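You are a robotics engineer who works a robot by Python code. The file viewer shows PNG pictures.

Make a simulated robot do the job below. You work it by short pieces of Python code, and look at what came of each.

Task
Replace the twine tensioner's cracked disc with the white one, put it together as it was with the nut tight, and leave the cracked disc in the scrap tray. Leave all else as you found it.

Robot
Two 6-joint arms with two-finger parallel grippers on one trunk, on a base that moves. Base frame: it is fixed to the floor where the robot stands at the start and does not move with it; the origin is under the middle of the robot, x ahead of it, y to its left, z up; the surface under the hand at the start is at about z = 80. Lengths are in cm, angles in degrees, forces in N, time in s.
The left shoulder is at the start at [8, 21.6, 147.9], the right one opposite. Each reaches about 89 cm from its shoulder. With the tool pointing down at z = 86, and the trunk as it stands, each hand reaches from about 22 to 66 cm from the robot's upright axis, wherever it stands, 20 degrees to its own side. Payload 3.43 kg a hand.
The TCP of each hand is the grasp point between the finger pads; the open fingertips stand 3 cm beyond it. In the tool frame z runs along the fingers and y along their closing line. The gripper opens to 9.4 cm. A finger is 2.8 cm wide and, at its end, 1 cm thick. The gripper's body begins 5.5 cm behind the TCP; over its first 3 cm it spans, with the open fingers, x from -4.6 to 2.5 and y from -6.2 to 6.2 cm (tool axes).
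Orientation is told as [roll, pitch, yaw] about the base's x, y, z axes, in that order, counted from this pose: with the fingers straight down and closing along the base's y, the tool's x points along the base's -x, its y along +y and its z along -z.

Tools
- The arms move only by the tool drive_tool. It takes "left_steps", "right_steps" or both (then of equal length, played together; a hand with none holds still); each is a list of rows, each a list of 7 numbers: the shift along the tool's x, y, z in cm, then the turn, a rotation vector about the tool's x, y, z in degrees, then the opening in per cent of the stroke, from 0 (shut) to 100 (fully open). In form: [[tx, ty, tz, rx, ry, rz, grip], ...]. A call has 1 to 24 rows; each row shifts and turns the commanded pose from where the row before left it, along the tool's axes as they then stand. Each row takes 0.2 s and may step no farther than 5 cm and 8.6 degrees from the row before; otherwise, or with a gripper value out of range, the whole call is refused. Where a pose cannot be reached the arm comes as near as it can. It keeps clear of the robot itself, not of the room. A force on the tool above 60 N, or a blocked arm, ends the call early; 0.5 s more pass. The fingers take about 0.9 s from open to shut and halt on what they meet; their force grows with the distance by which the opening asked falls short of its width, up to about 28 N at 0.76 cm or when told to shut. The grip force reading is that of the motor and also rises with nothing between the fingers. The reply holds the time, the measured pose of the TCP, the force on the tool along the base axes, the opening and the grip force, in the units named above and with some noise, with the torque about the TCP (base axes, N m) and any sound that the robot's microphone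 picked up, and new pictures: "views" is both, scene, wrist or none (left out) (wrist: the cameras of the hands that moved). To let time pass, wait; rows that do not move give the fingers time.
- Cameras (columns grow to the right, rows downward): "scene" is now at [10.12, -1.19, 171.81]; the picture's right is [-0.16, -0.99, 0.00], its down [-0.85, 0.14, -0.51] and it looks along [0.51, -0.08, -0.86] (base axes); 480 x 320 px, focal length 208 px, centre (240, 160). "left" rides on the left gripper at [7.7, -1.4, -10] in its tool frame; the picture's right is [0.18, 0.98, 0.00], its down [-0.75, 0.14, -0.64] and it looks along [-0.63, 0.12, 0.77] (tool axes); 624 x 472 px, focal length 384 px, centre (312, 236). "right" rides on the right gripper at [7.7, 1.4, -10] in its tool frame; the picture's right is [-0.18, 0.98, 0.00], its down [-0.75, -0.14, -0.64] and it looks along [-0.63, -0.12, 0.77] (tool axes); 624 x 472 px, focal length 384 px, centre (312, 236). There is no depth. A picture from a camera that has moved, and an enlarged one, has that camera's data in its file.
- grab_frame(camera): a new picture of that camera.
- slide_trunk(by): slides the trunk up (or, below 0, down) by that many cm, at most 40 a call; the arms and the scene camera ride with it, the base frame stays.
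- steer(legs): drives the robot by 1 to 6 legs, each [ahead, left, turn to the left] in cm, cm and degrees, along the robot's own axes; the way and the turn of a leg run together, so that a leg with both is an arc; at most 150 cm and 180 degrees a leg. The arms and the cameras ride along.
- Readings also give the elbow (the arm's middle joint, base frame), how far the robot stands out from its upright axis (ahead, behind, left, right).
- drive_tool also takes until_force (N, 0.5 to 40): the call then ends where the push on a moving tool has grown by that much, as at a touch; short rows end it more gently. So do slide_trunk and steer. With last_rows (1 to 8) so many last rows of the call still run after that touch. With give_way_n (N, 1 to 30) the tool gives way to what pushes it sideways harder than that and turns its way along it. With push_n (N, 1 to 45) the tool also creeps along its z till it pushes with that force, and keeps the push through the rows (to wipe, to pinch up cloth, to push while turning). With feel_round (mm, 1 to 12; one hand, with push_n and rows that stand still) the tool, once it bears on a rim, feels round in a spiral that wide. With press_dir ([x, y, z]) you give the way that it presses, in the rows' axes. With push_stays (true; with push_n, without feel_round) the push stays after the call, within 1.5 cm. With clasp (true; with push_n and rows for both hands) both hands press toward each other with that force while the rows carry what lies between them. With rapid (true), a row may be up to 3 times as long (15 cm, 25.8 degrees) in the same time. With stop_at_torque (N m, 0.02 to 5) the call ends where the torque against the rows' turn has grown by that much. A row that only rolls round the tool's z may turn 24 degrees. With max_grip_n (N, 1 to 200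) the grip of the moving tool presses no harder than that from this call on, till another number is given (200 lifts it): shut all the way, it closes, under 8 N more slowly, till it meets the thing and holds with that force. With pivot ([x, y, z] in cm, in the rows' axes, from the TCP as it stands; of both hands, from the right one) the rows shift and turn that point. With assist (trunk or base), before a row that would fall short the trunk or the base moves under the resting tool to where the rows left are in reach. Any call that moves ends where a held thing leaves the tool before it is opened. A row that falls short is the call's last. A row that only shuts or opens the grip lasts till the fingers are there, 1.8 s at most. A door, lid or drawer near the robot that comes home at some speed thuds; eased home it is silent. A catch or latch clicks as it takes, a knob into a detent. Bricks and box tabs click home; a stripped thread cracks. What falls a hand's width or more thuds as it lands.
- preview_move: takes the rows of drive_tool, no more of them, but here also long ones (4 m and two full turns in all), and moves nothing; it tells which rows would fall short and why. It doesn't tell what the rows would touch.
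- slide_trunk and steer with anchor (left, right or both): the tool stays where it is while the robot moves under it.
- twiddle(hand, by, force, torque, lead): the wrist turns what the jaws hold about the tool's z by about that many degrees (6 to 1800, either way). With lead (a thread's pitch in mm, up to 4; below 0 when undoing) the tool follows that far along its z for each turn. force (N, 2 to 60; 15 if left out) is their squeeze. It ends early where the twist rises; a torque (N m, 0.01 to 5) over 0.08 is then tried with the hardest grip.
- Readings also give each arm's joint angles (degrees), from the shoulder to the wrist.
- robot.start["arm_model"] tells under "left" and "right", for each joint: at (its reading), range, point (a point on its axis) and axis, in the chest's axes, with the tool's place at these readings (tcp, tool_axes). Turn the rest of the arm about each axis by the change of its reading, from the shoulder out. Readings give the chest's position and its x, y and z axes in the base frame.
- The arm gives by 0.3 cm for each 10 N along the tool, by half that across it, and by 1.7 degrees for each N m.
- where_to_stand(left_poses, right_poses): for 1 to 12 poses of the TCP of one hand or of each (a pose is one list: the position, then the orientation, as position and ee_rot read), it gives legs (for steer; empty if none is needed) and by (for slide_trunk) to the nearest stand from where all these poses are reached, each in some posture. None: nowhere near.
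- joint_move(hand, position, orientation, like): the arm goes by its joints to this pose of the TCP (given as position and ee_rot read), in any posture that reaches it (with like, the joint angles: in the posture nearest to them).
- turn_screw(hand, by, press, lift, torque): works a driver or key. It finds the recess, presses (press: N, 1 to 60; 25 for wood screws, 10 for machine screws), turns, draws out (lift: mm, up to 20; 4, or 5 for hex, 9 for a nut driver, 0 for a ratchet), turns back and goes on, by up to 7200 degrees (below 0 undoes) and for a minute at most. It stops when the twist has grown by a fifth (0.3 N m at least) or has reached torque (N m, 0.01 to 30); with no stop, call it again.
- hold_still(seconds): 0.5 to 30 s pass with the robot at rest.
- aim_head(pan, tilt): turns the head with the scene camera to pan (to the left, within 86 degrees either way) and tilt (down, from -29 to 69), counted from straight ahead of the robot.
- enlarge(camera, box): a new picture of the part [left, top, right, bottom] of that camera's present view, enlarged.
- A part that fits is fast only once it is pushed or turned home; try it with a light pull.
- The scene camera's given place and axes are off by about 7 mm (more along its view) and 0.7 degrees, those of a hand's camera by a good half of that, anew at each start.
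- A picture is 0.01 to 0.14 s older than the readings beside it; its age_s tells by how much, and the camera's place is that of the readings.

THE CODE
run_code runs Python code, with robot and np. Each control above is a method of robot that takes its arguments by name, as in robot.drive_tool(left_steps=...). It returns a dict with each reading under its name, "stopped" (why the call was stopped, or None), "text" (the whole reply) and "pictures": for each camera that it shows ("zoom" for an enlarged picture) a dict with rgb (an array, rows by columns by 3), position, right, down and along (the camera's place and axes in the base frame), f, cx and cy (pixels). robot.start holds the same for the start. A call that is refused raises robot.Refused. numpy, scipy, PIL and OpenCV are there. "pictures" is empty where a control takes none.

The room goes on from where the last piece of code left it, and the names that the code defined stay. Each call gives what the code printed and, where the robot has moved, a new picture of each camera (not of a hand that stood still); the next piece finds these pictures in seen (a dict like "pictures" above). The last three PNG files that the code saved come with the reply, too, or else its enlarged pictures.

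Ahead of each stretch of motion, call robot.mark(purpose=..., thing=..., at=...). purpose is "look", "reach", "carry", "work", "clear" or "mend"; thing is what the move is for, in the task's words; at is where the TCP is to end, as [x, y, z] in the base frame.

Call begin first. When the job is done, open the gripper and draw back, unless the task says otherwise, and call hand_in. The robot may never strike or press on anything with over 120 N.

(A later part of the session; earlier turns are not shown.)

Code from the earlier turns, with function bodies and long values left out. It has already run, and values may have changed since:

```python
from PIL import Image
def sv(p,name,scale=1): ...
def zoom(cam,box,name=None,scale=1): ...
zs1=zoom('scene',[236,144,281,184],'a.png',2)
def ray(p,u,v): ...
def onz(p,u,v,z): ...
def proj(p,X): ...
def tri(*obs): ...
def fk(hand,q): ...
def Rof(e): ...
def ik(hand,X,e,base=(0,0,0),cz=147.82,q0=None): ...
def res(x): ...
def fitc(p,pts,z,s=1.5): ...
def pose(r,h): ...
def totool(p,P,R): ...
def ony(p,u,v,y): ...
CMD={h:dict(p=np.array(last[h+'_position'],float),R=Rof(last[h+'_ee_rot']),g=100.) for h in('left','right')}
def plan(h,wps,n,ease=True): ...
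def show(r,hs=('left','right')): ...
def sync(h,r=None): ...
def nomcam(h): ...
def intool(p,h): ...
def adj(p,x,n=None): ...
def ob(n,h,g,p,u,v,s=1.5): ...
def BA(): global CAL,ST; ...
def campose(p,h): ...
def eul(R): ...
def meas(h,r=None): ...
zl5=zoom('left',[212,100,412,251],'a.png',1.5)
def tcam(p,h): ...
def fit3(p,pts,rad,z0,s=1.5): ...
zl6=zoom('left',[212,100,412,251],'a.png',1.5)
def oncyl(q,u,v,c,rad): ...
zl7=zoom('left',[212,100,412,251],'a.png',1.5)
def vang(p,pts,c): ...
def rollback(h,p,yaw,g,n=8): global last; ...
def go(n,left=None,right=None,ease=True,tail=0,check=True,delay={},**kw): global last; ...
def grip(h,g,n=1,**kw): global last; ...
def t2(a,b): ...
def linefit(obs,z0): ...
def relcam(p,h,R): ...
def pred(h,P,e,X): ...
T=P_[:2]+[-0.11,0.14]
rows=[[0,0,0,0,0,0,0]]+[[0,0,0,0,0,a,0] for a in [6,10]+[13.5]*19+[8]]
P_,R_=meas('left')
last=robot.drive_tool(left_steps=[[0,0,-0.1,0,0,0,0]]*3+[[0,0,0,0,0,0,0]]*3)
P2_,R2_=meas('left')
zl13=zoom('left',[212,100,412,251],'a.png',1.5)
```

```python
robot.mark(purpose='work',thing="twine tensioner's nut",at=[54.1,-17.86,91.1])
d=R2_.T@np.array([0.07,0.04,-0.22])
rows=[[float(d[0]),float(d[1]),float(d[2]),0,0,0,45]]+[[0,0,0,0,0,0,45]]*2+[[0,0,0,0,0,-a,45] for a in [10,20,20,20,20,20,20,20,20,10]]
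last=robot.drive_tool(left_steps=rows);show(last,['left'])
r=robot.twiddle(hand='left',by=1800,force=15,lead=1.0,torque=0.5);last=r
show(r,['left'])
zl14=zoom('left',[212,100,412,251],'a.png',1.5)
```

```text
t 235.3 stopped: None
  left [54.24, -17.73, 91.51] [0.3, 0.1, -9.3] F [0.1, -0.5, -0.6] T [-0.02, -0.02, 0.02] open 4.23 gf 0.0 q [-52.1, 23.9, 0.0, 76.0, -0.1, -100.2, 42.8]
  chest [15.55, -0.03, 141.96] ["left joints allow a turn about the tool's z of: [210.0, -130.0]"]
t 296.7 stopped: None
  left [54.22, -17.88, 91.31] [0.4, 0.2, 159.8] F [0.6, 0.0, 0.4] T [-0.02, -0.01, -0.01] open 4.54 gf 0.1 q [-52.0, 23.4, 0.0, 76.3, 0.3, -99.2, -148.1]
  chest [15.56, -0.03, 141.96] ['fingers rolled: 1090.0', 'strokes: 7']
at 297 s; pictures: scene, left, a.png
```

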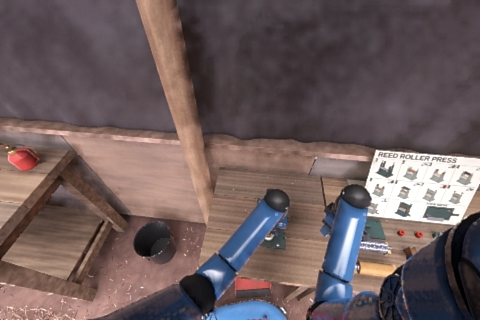

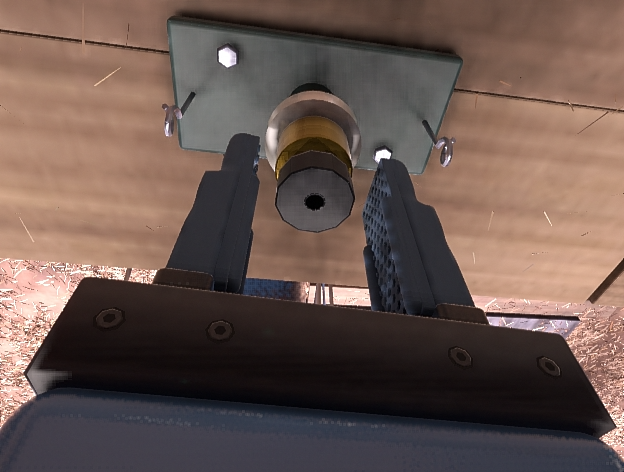

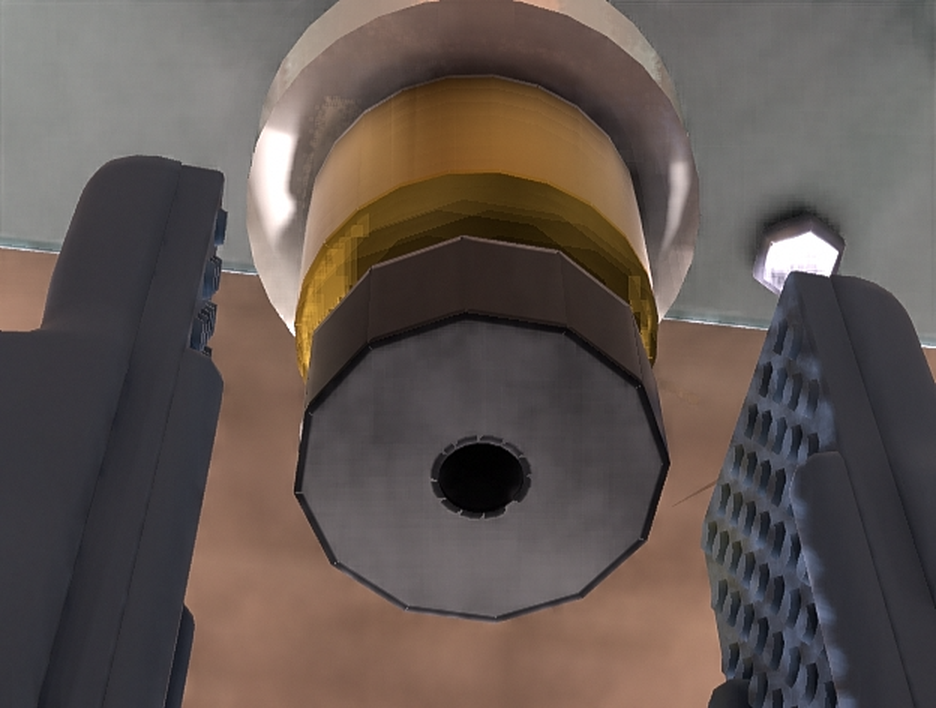

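```python
r=robot.twiddle(hand='left',by=900,force=15,lead=1.0,torque=0.5);last=r
show(r,['left'])
zl15=zoom('left',[212,100,412,251],'a.png',1.5)
```

```text
t 361.6 stopped: None
  left [54.11, -17.8, 91.04] [0.1, -0.3, 159.3] F [-0.1, 0.2, 0.5] T [0.01, 0.0, -0.02] open 4.54 gf 0.0 q [-52.1, 23.8, 0.0, 75.4, 0.2, -99.5, -148.5]
  chest [15.56, -0.03, 141.96] ['fingers rolled: 900.0', 'strokes: 6']
at 362 s; pictures: scene, a.png
```

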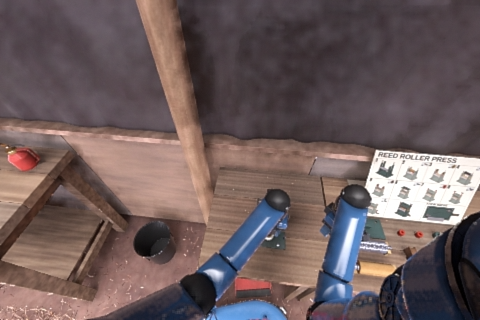

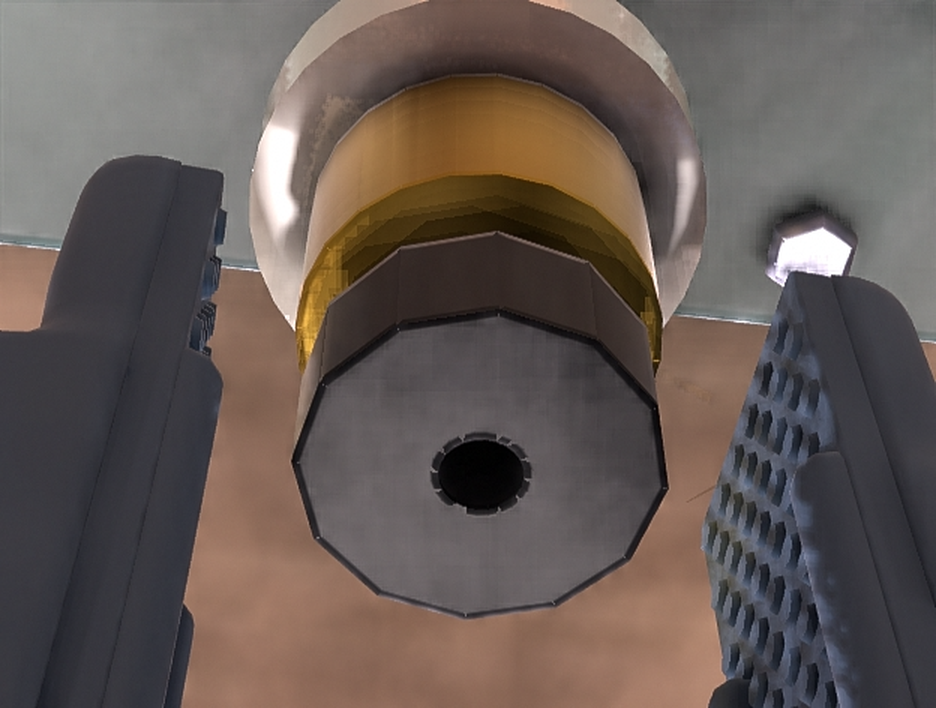

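```python
print(last['text'])
def crop(p,c,w=70):
    im=p['rgb'][int(c[1]/1.5)-w//2:int(c[1]/1.5)+w//2,int(c[0]/1.5)-w//2-5:int(c[0]/1.5)+w//2+5].astype(float)
    im=(255*np.clip(im/140,0,1)**0.7).astype('uint8');return np.array(Image.fromarray(im).resize((400,350),Image.BICUBIC))
Image.fromarray(np.vstack([np.hstack([crop(zl5,(487,459)),crop(zl6,(482,470)),crop(zl7,(490,464))]),np.hstack([crop(zl13,(483,464)),crop(zl14,(481,477)),crop(zl15,(481,474))])])).save('a.png')
L4=robot.grab_frame(camera='left')['pictures']['left'];sv(L4,'b.png',1.5)
```

```text
t: 361.6
left_position: [54.11, -17.8, 91.04]
left_ee_rot: [0.1, -0.3, 159.3]
left_ft_force: [-0.1, 0.2, 0.5]
left_mean force: [0.3, 0.15, 0.1]
left_wrist_torque: [0.01, 0.0, -0.02]
left_opening: 4.54
left_grasp_force: 0.0
left_joint angles: [-52.1, 23.8, 0.0, 75.4, 0.2, -99.5, -148.5]
left_elbow: [34.79, 7.39, 110.31]
right_position: [50.0, -38.95, 94.46]
right_ee_rot: [0.1, -0.2, 24.7]
right_ft_force: [0.3, 0.5, -0.2]
right_mean force: [-0.02, 0.06, -0.04]
right_wrist_torque: [0.01, 0.03, 0.02]
right_opening: 4.46
right_grasp_force: 0.1
right_joint angles: [33.4, -4.2, 0.0, 118.2, 0.1, -113.8, -58.2]
right_elbow: [24.4, -22.24, 105.48]
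trunk travel left (down, up): [-75.0, 9.0]
robot x, y, heading: [15.34, -0.09, 0.1]
stands out: [48.8, 34.8, 31.4, 44.3]
chest position: [15.56, -0.03, 141.96]
chest axes: [[1.0, 0.0, -0.0002], [0.0, 1.0, 0.0001], [0.0002, -0.0001, 1.0]]
head pan, tilt: [-9.5, 49.1]
fingers rolled: 900.0
strokes: 6
at 362 s; pictures: a.png, b.png
```

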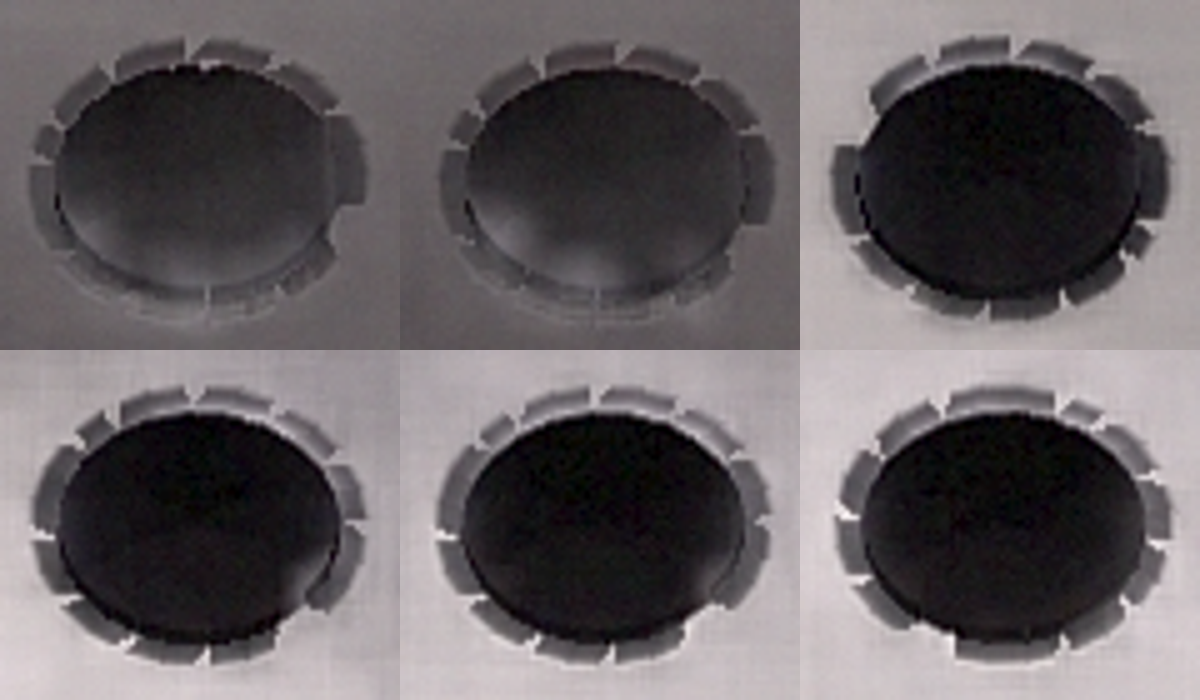

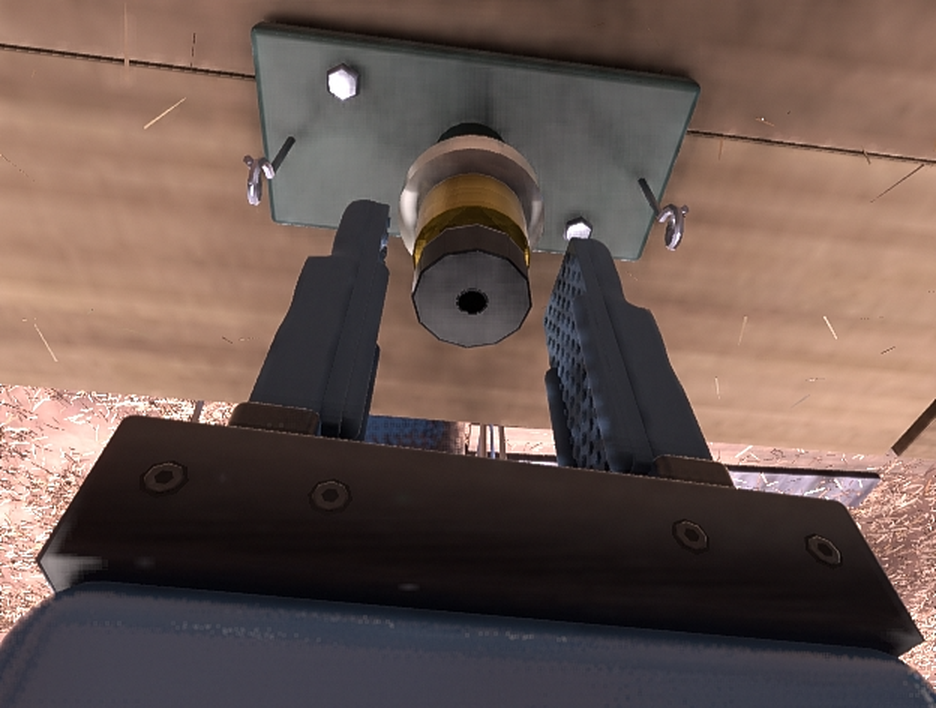

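```python
nv5=[(498,311),(598,340),(659,407),(668,489),(628,561),(556,606),(466,617),(378,593),(318,539),(293,462),(323,381),(397,324)]
q=adj(zl15,CAL['left']);cb=fit3(q,nv5,1.49,89.4)[0];va=vang(q,nv5,cb);print(cb,va,fit3(tcam(zl15,'left'),nv5,1.49,1.6))
P_,R_=meas('left');y0=eul(R_)[2]
ys=np.array([va+15+30*k for k in range(0,12)]);yt=ys[np.argmin(abs(ys-(y0+55)))];print(y0,yt)
d=-(yt-y0)
robot.mark(purpose='work',thing="twine tensioner's nut",at=[54.11,-17.83,91.0])
rows=[[0,0,0,0,0,float(d*k),g] for k,g in [(.15,47),(.35,46),(.35,45),(.15,42)]]+[[0,0,0,0,0,0,0]]*3
last=robot.drive_tool(left_steps=rows,max_grip_n=200);show(last,['left'])
zl16=zoom('left',[212,100,412,251],'a.png',1.5)
```

```text
[ 53.99 -17.84  89.44] 14.938294956836357 (array([-0.21,  0.03,  1.73]), np.float64(0.009))
159.26875749466743 209.93829495683636
t 363.9 stopped: None
  left [54.11, -17.9, 91.08] [0.0, -0.4, -150.0] F [-0.2, 0.6, 0.4] T [0.0, 0.0, 0.0] open 2.78 gf 27.9 q [-52.1, 23.6, 0.0, 75.7, 0.4, -99.4, -97.8]
  chest [15.55, -0.03, 141.96] ["left joints allow a turn about the tool's z of: [70.0, -270.0]"]
at 364 s; pictures: scene, left, a.png
```

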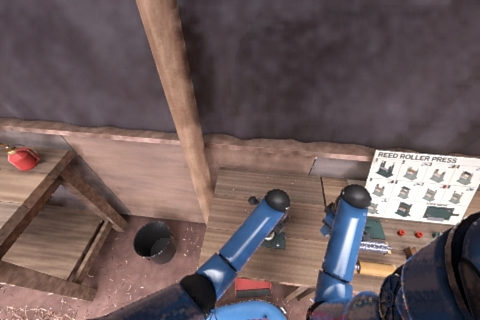

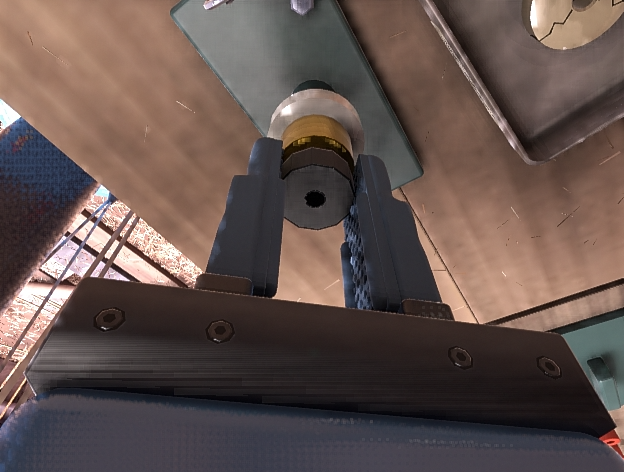

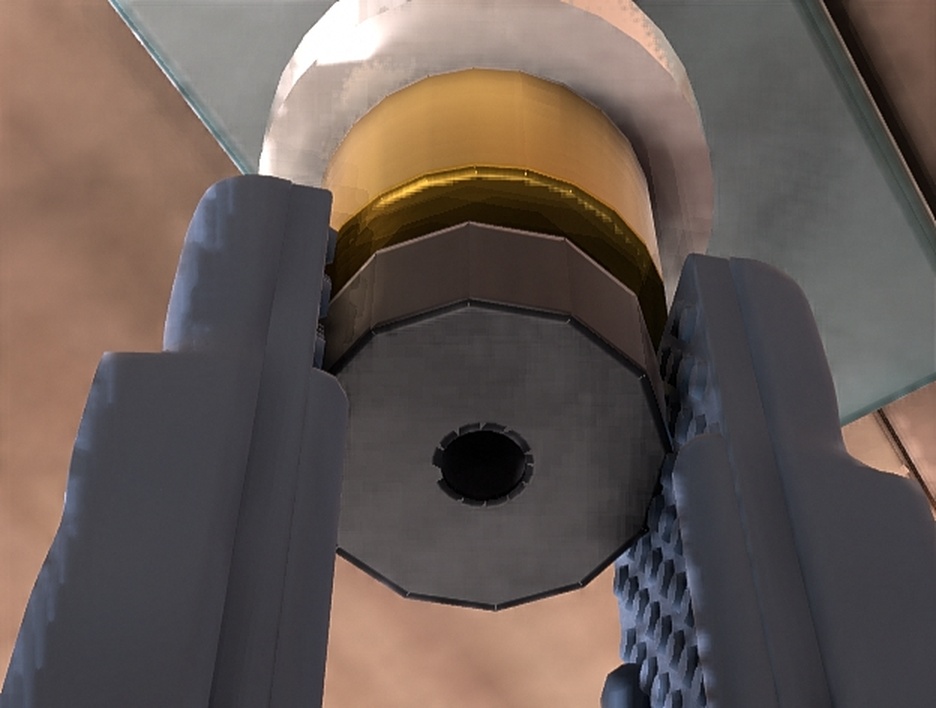

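```python
last=robot.drive_tool(left_steps=[[0,0,0,0,0,1.5,0]]*24,stop_at_torque=0.45);show(last,['left'])
zl17=zoom('left',[212,100,412,251],'a.png',1.5)
```

```text
t 365.7 stopped: stopped in row 7 (left hand): the torque grew by the amount asked; the commanded pose is now the measured one
  left [54.06, -17.92, 91.08] [-0.1, -0.3, -157.2] F [0.6, 0.3, 0.3] T [-0.03, 0.01, -0.09] open 2.67 gf 27.9 q [-52.2, 23.7, 0.0, 75.6, 0.3, -99.4, -105.1]
  chest [15.54, -0.01, 141.96] ["left joints allow a turn about the tool's z of: [60.0, -270.0]", 'stopped in row 7 (left hand): the torque grew by the amount asked; the commanded pose is now the measured one']
at 366 s; pictures: scene, left, a.png
```

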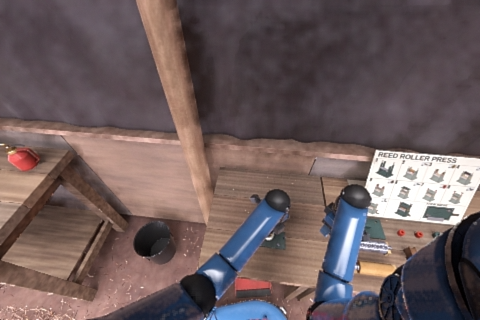

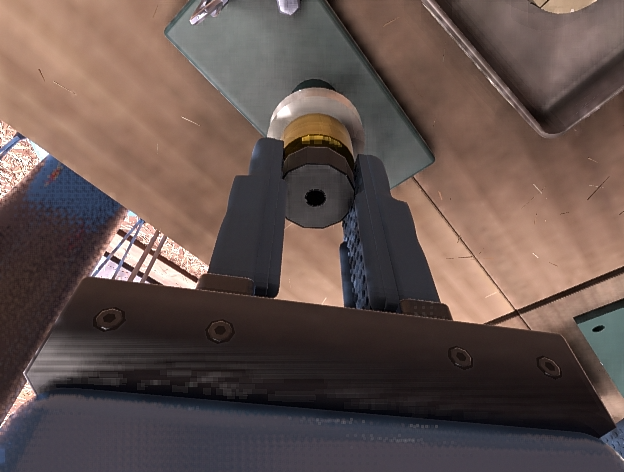

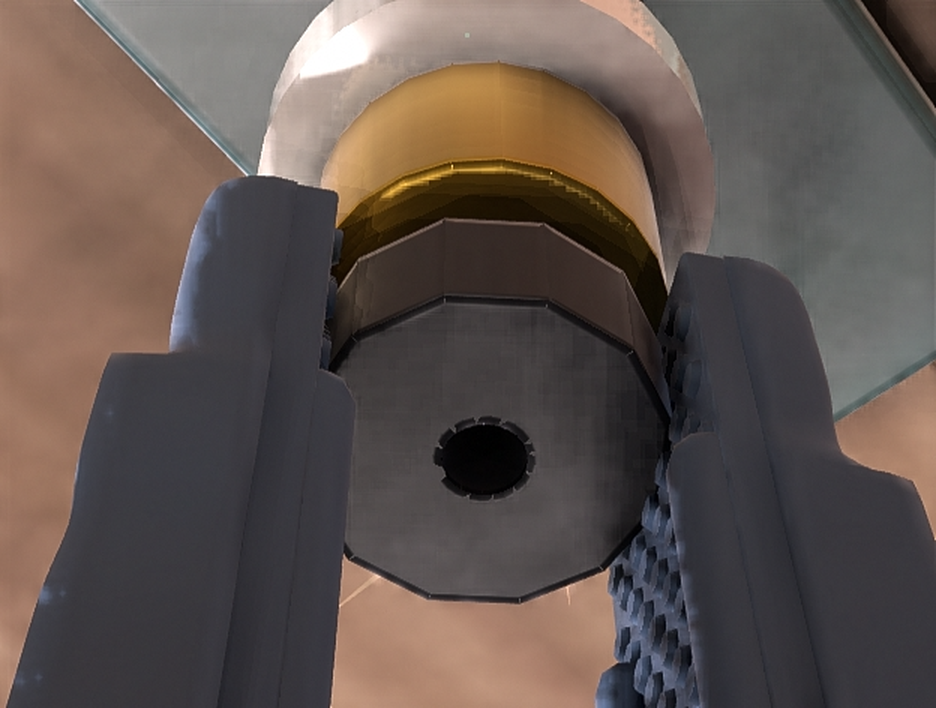

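```python
robot.mark(purpose='clear',thing="twine tensioner's nut",at=[54,1,95.3])
r=grip('left',55)
zl18=zoom('left',[212,100,412,251],'c.png',1.5)
P_,R_=meas('left');CMD['left']['p'],CMD['left']['R']=P_.copy(),R_.copy()
r=go(14,left=[(P_+[0,0,2],None,60),(P_+[0,1,4.2],None,70),((54,-8,95.6),(0,0,-135),90),((54,1,95.0),(0,0,-110),100)])
zs11=zoom('scene',[235,190,305,260],'a.png',2)
zs12=zoom('scene',[246,222,291,252],'b.png',2)
```

```text
t 366.4 stopped: None
  left [54.08, -17.93, 91.05] [-0.2, -0.3, -157.2] F [0.1, 0.5, -0.8] T [0.01, 0.03, 0.01] open 5.22 gf 0.0 q [-52.2, 23.7, 0.0, 75.6, 0.3, -99.4, -105.1]
  chest [15.56, -0.03, 141.96] ["left joints allow a turn about the tool's z of: [60.0, -270.0]"]
t 369.6 stopped: None
  left [54.05, 0.89, 95.18] [0.2, -0.2, -110.0] F [0.0, -0.4, 0.0] T [0.0, -0.03, -0.04] open 9.17 gf 0.1 q [-34.0, 3.9, 0.0, 110.4, 0.1, -114.0, -75.8]
  chest [15.55, -0.0, 141.96] ["left joints allow a turn about the tool's z of: [90.0, -240.0]"]
at 370 s; pictures: scene, left, c.png, a.png, b.png
```

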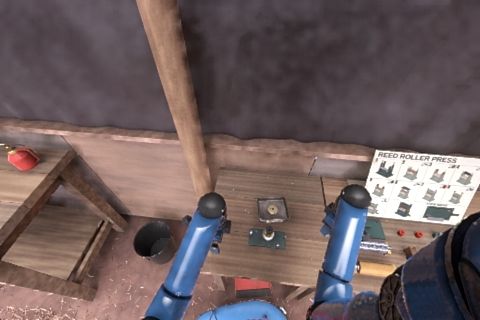

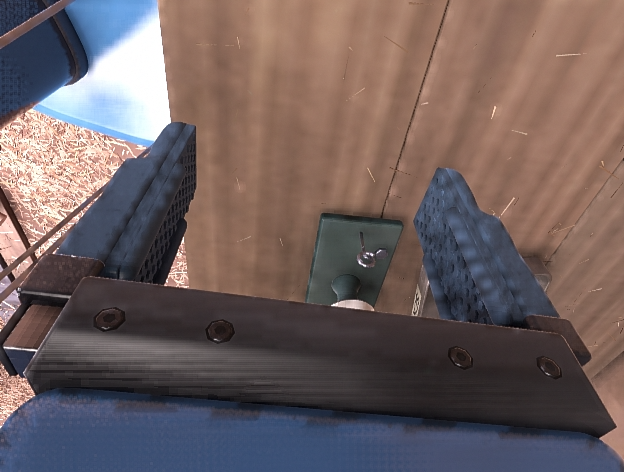

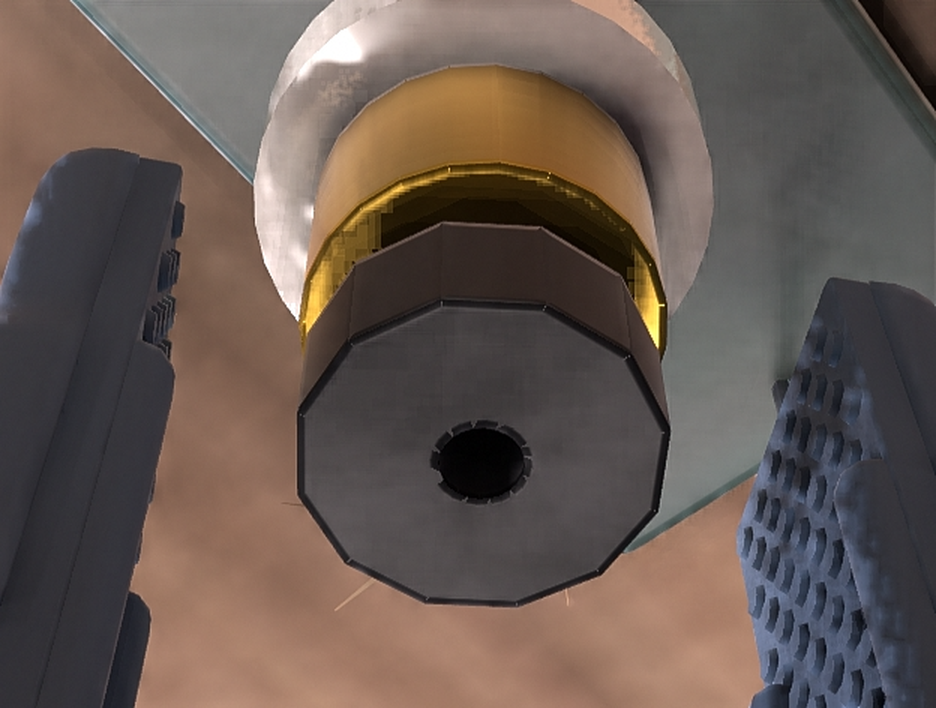

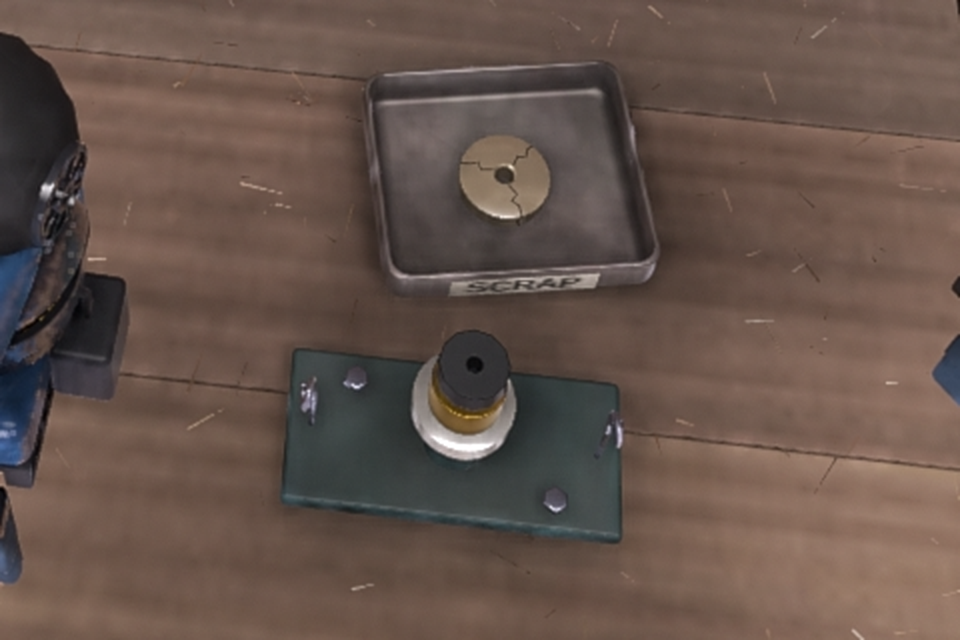

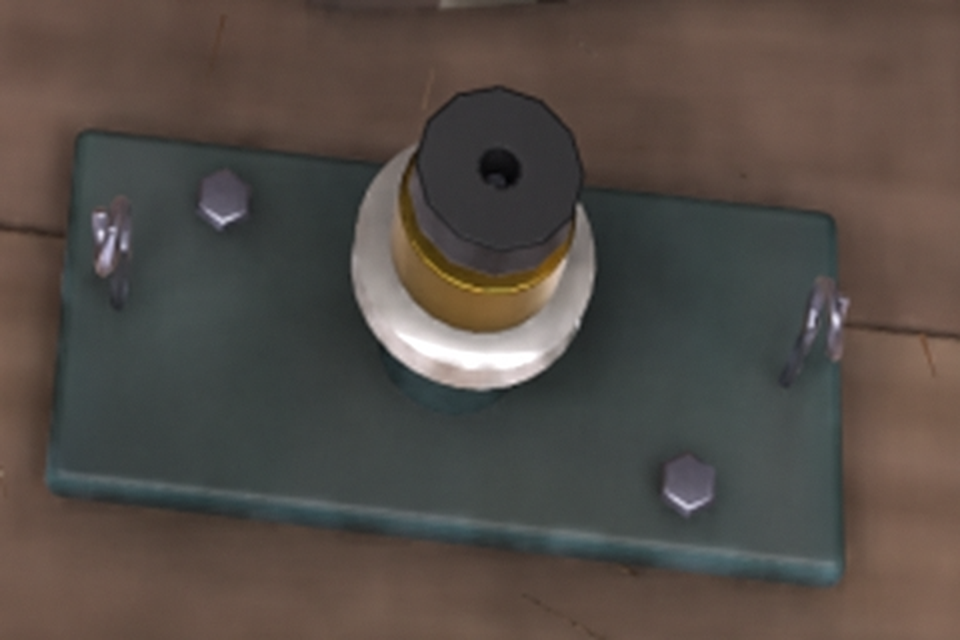

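```python
def nutz(p,bl,br,hole):
    q=adj(p,CAL['scene']);c=(onz(q,bl[0]/2,bl[1]/2,80.86)+onz(q,br[0]/2,br[1]/2,80.86))[:2]/2
    o,d=ray(q,hole[0]/2,hole[1]/2);t=(c-o[:2])@d[:2]/(d[:2]@d[:2]);return c,(o+t*d)
print('before',nutz(zs1,(311,326),(594,485),(472,268)))
print('after ',nutz(zs12,(224,196),(689,482),(499,168)))
nv6=[(441,301),(546,303),(631,356),(669,431),(659,511),(601,574),(517,605),(426,602),(347,563),(298,496),(298,415),(351,340)]
print('nut top now',fit3(adj(zl18,CAL['left']),nv6,1.49,89.4),' at start 89.39-89.47')
```

```text
before (array([ 54.25, -17.84]), array([ 54.26, -17.82,  89.35]))
after  (array([ 54.35, -17.85]), array([ 54.37, -17.83,  89.37]))
nut top now (array([ 53.88, -17.91,  89.34]), np.float64(0.008))  at start 89.39-89.47
at 370 s; pictures: none, as the robot has not moved
```

Request:
hand_in()

```text
Handed in.
```

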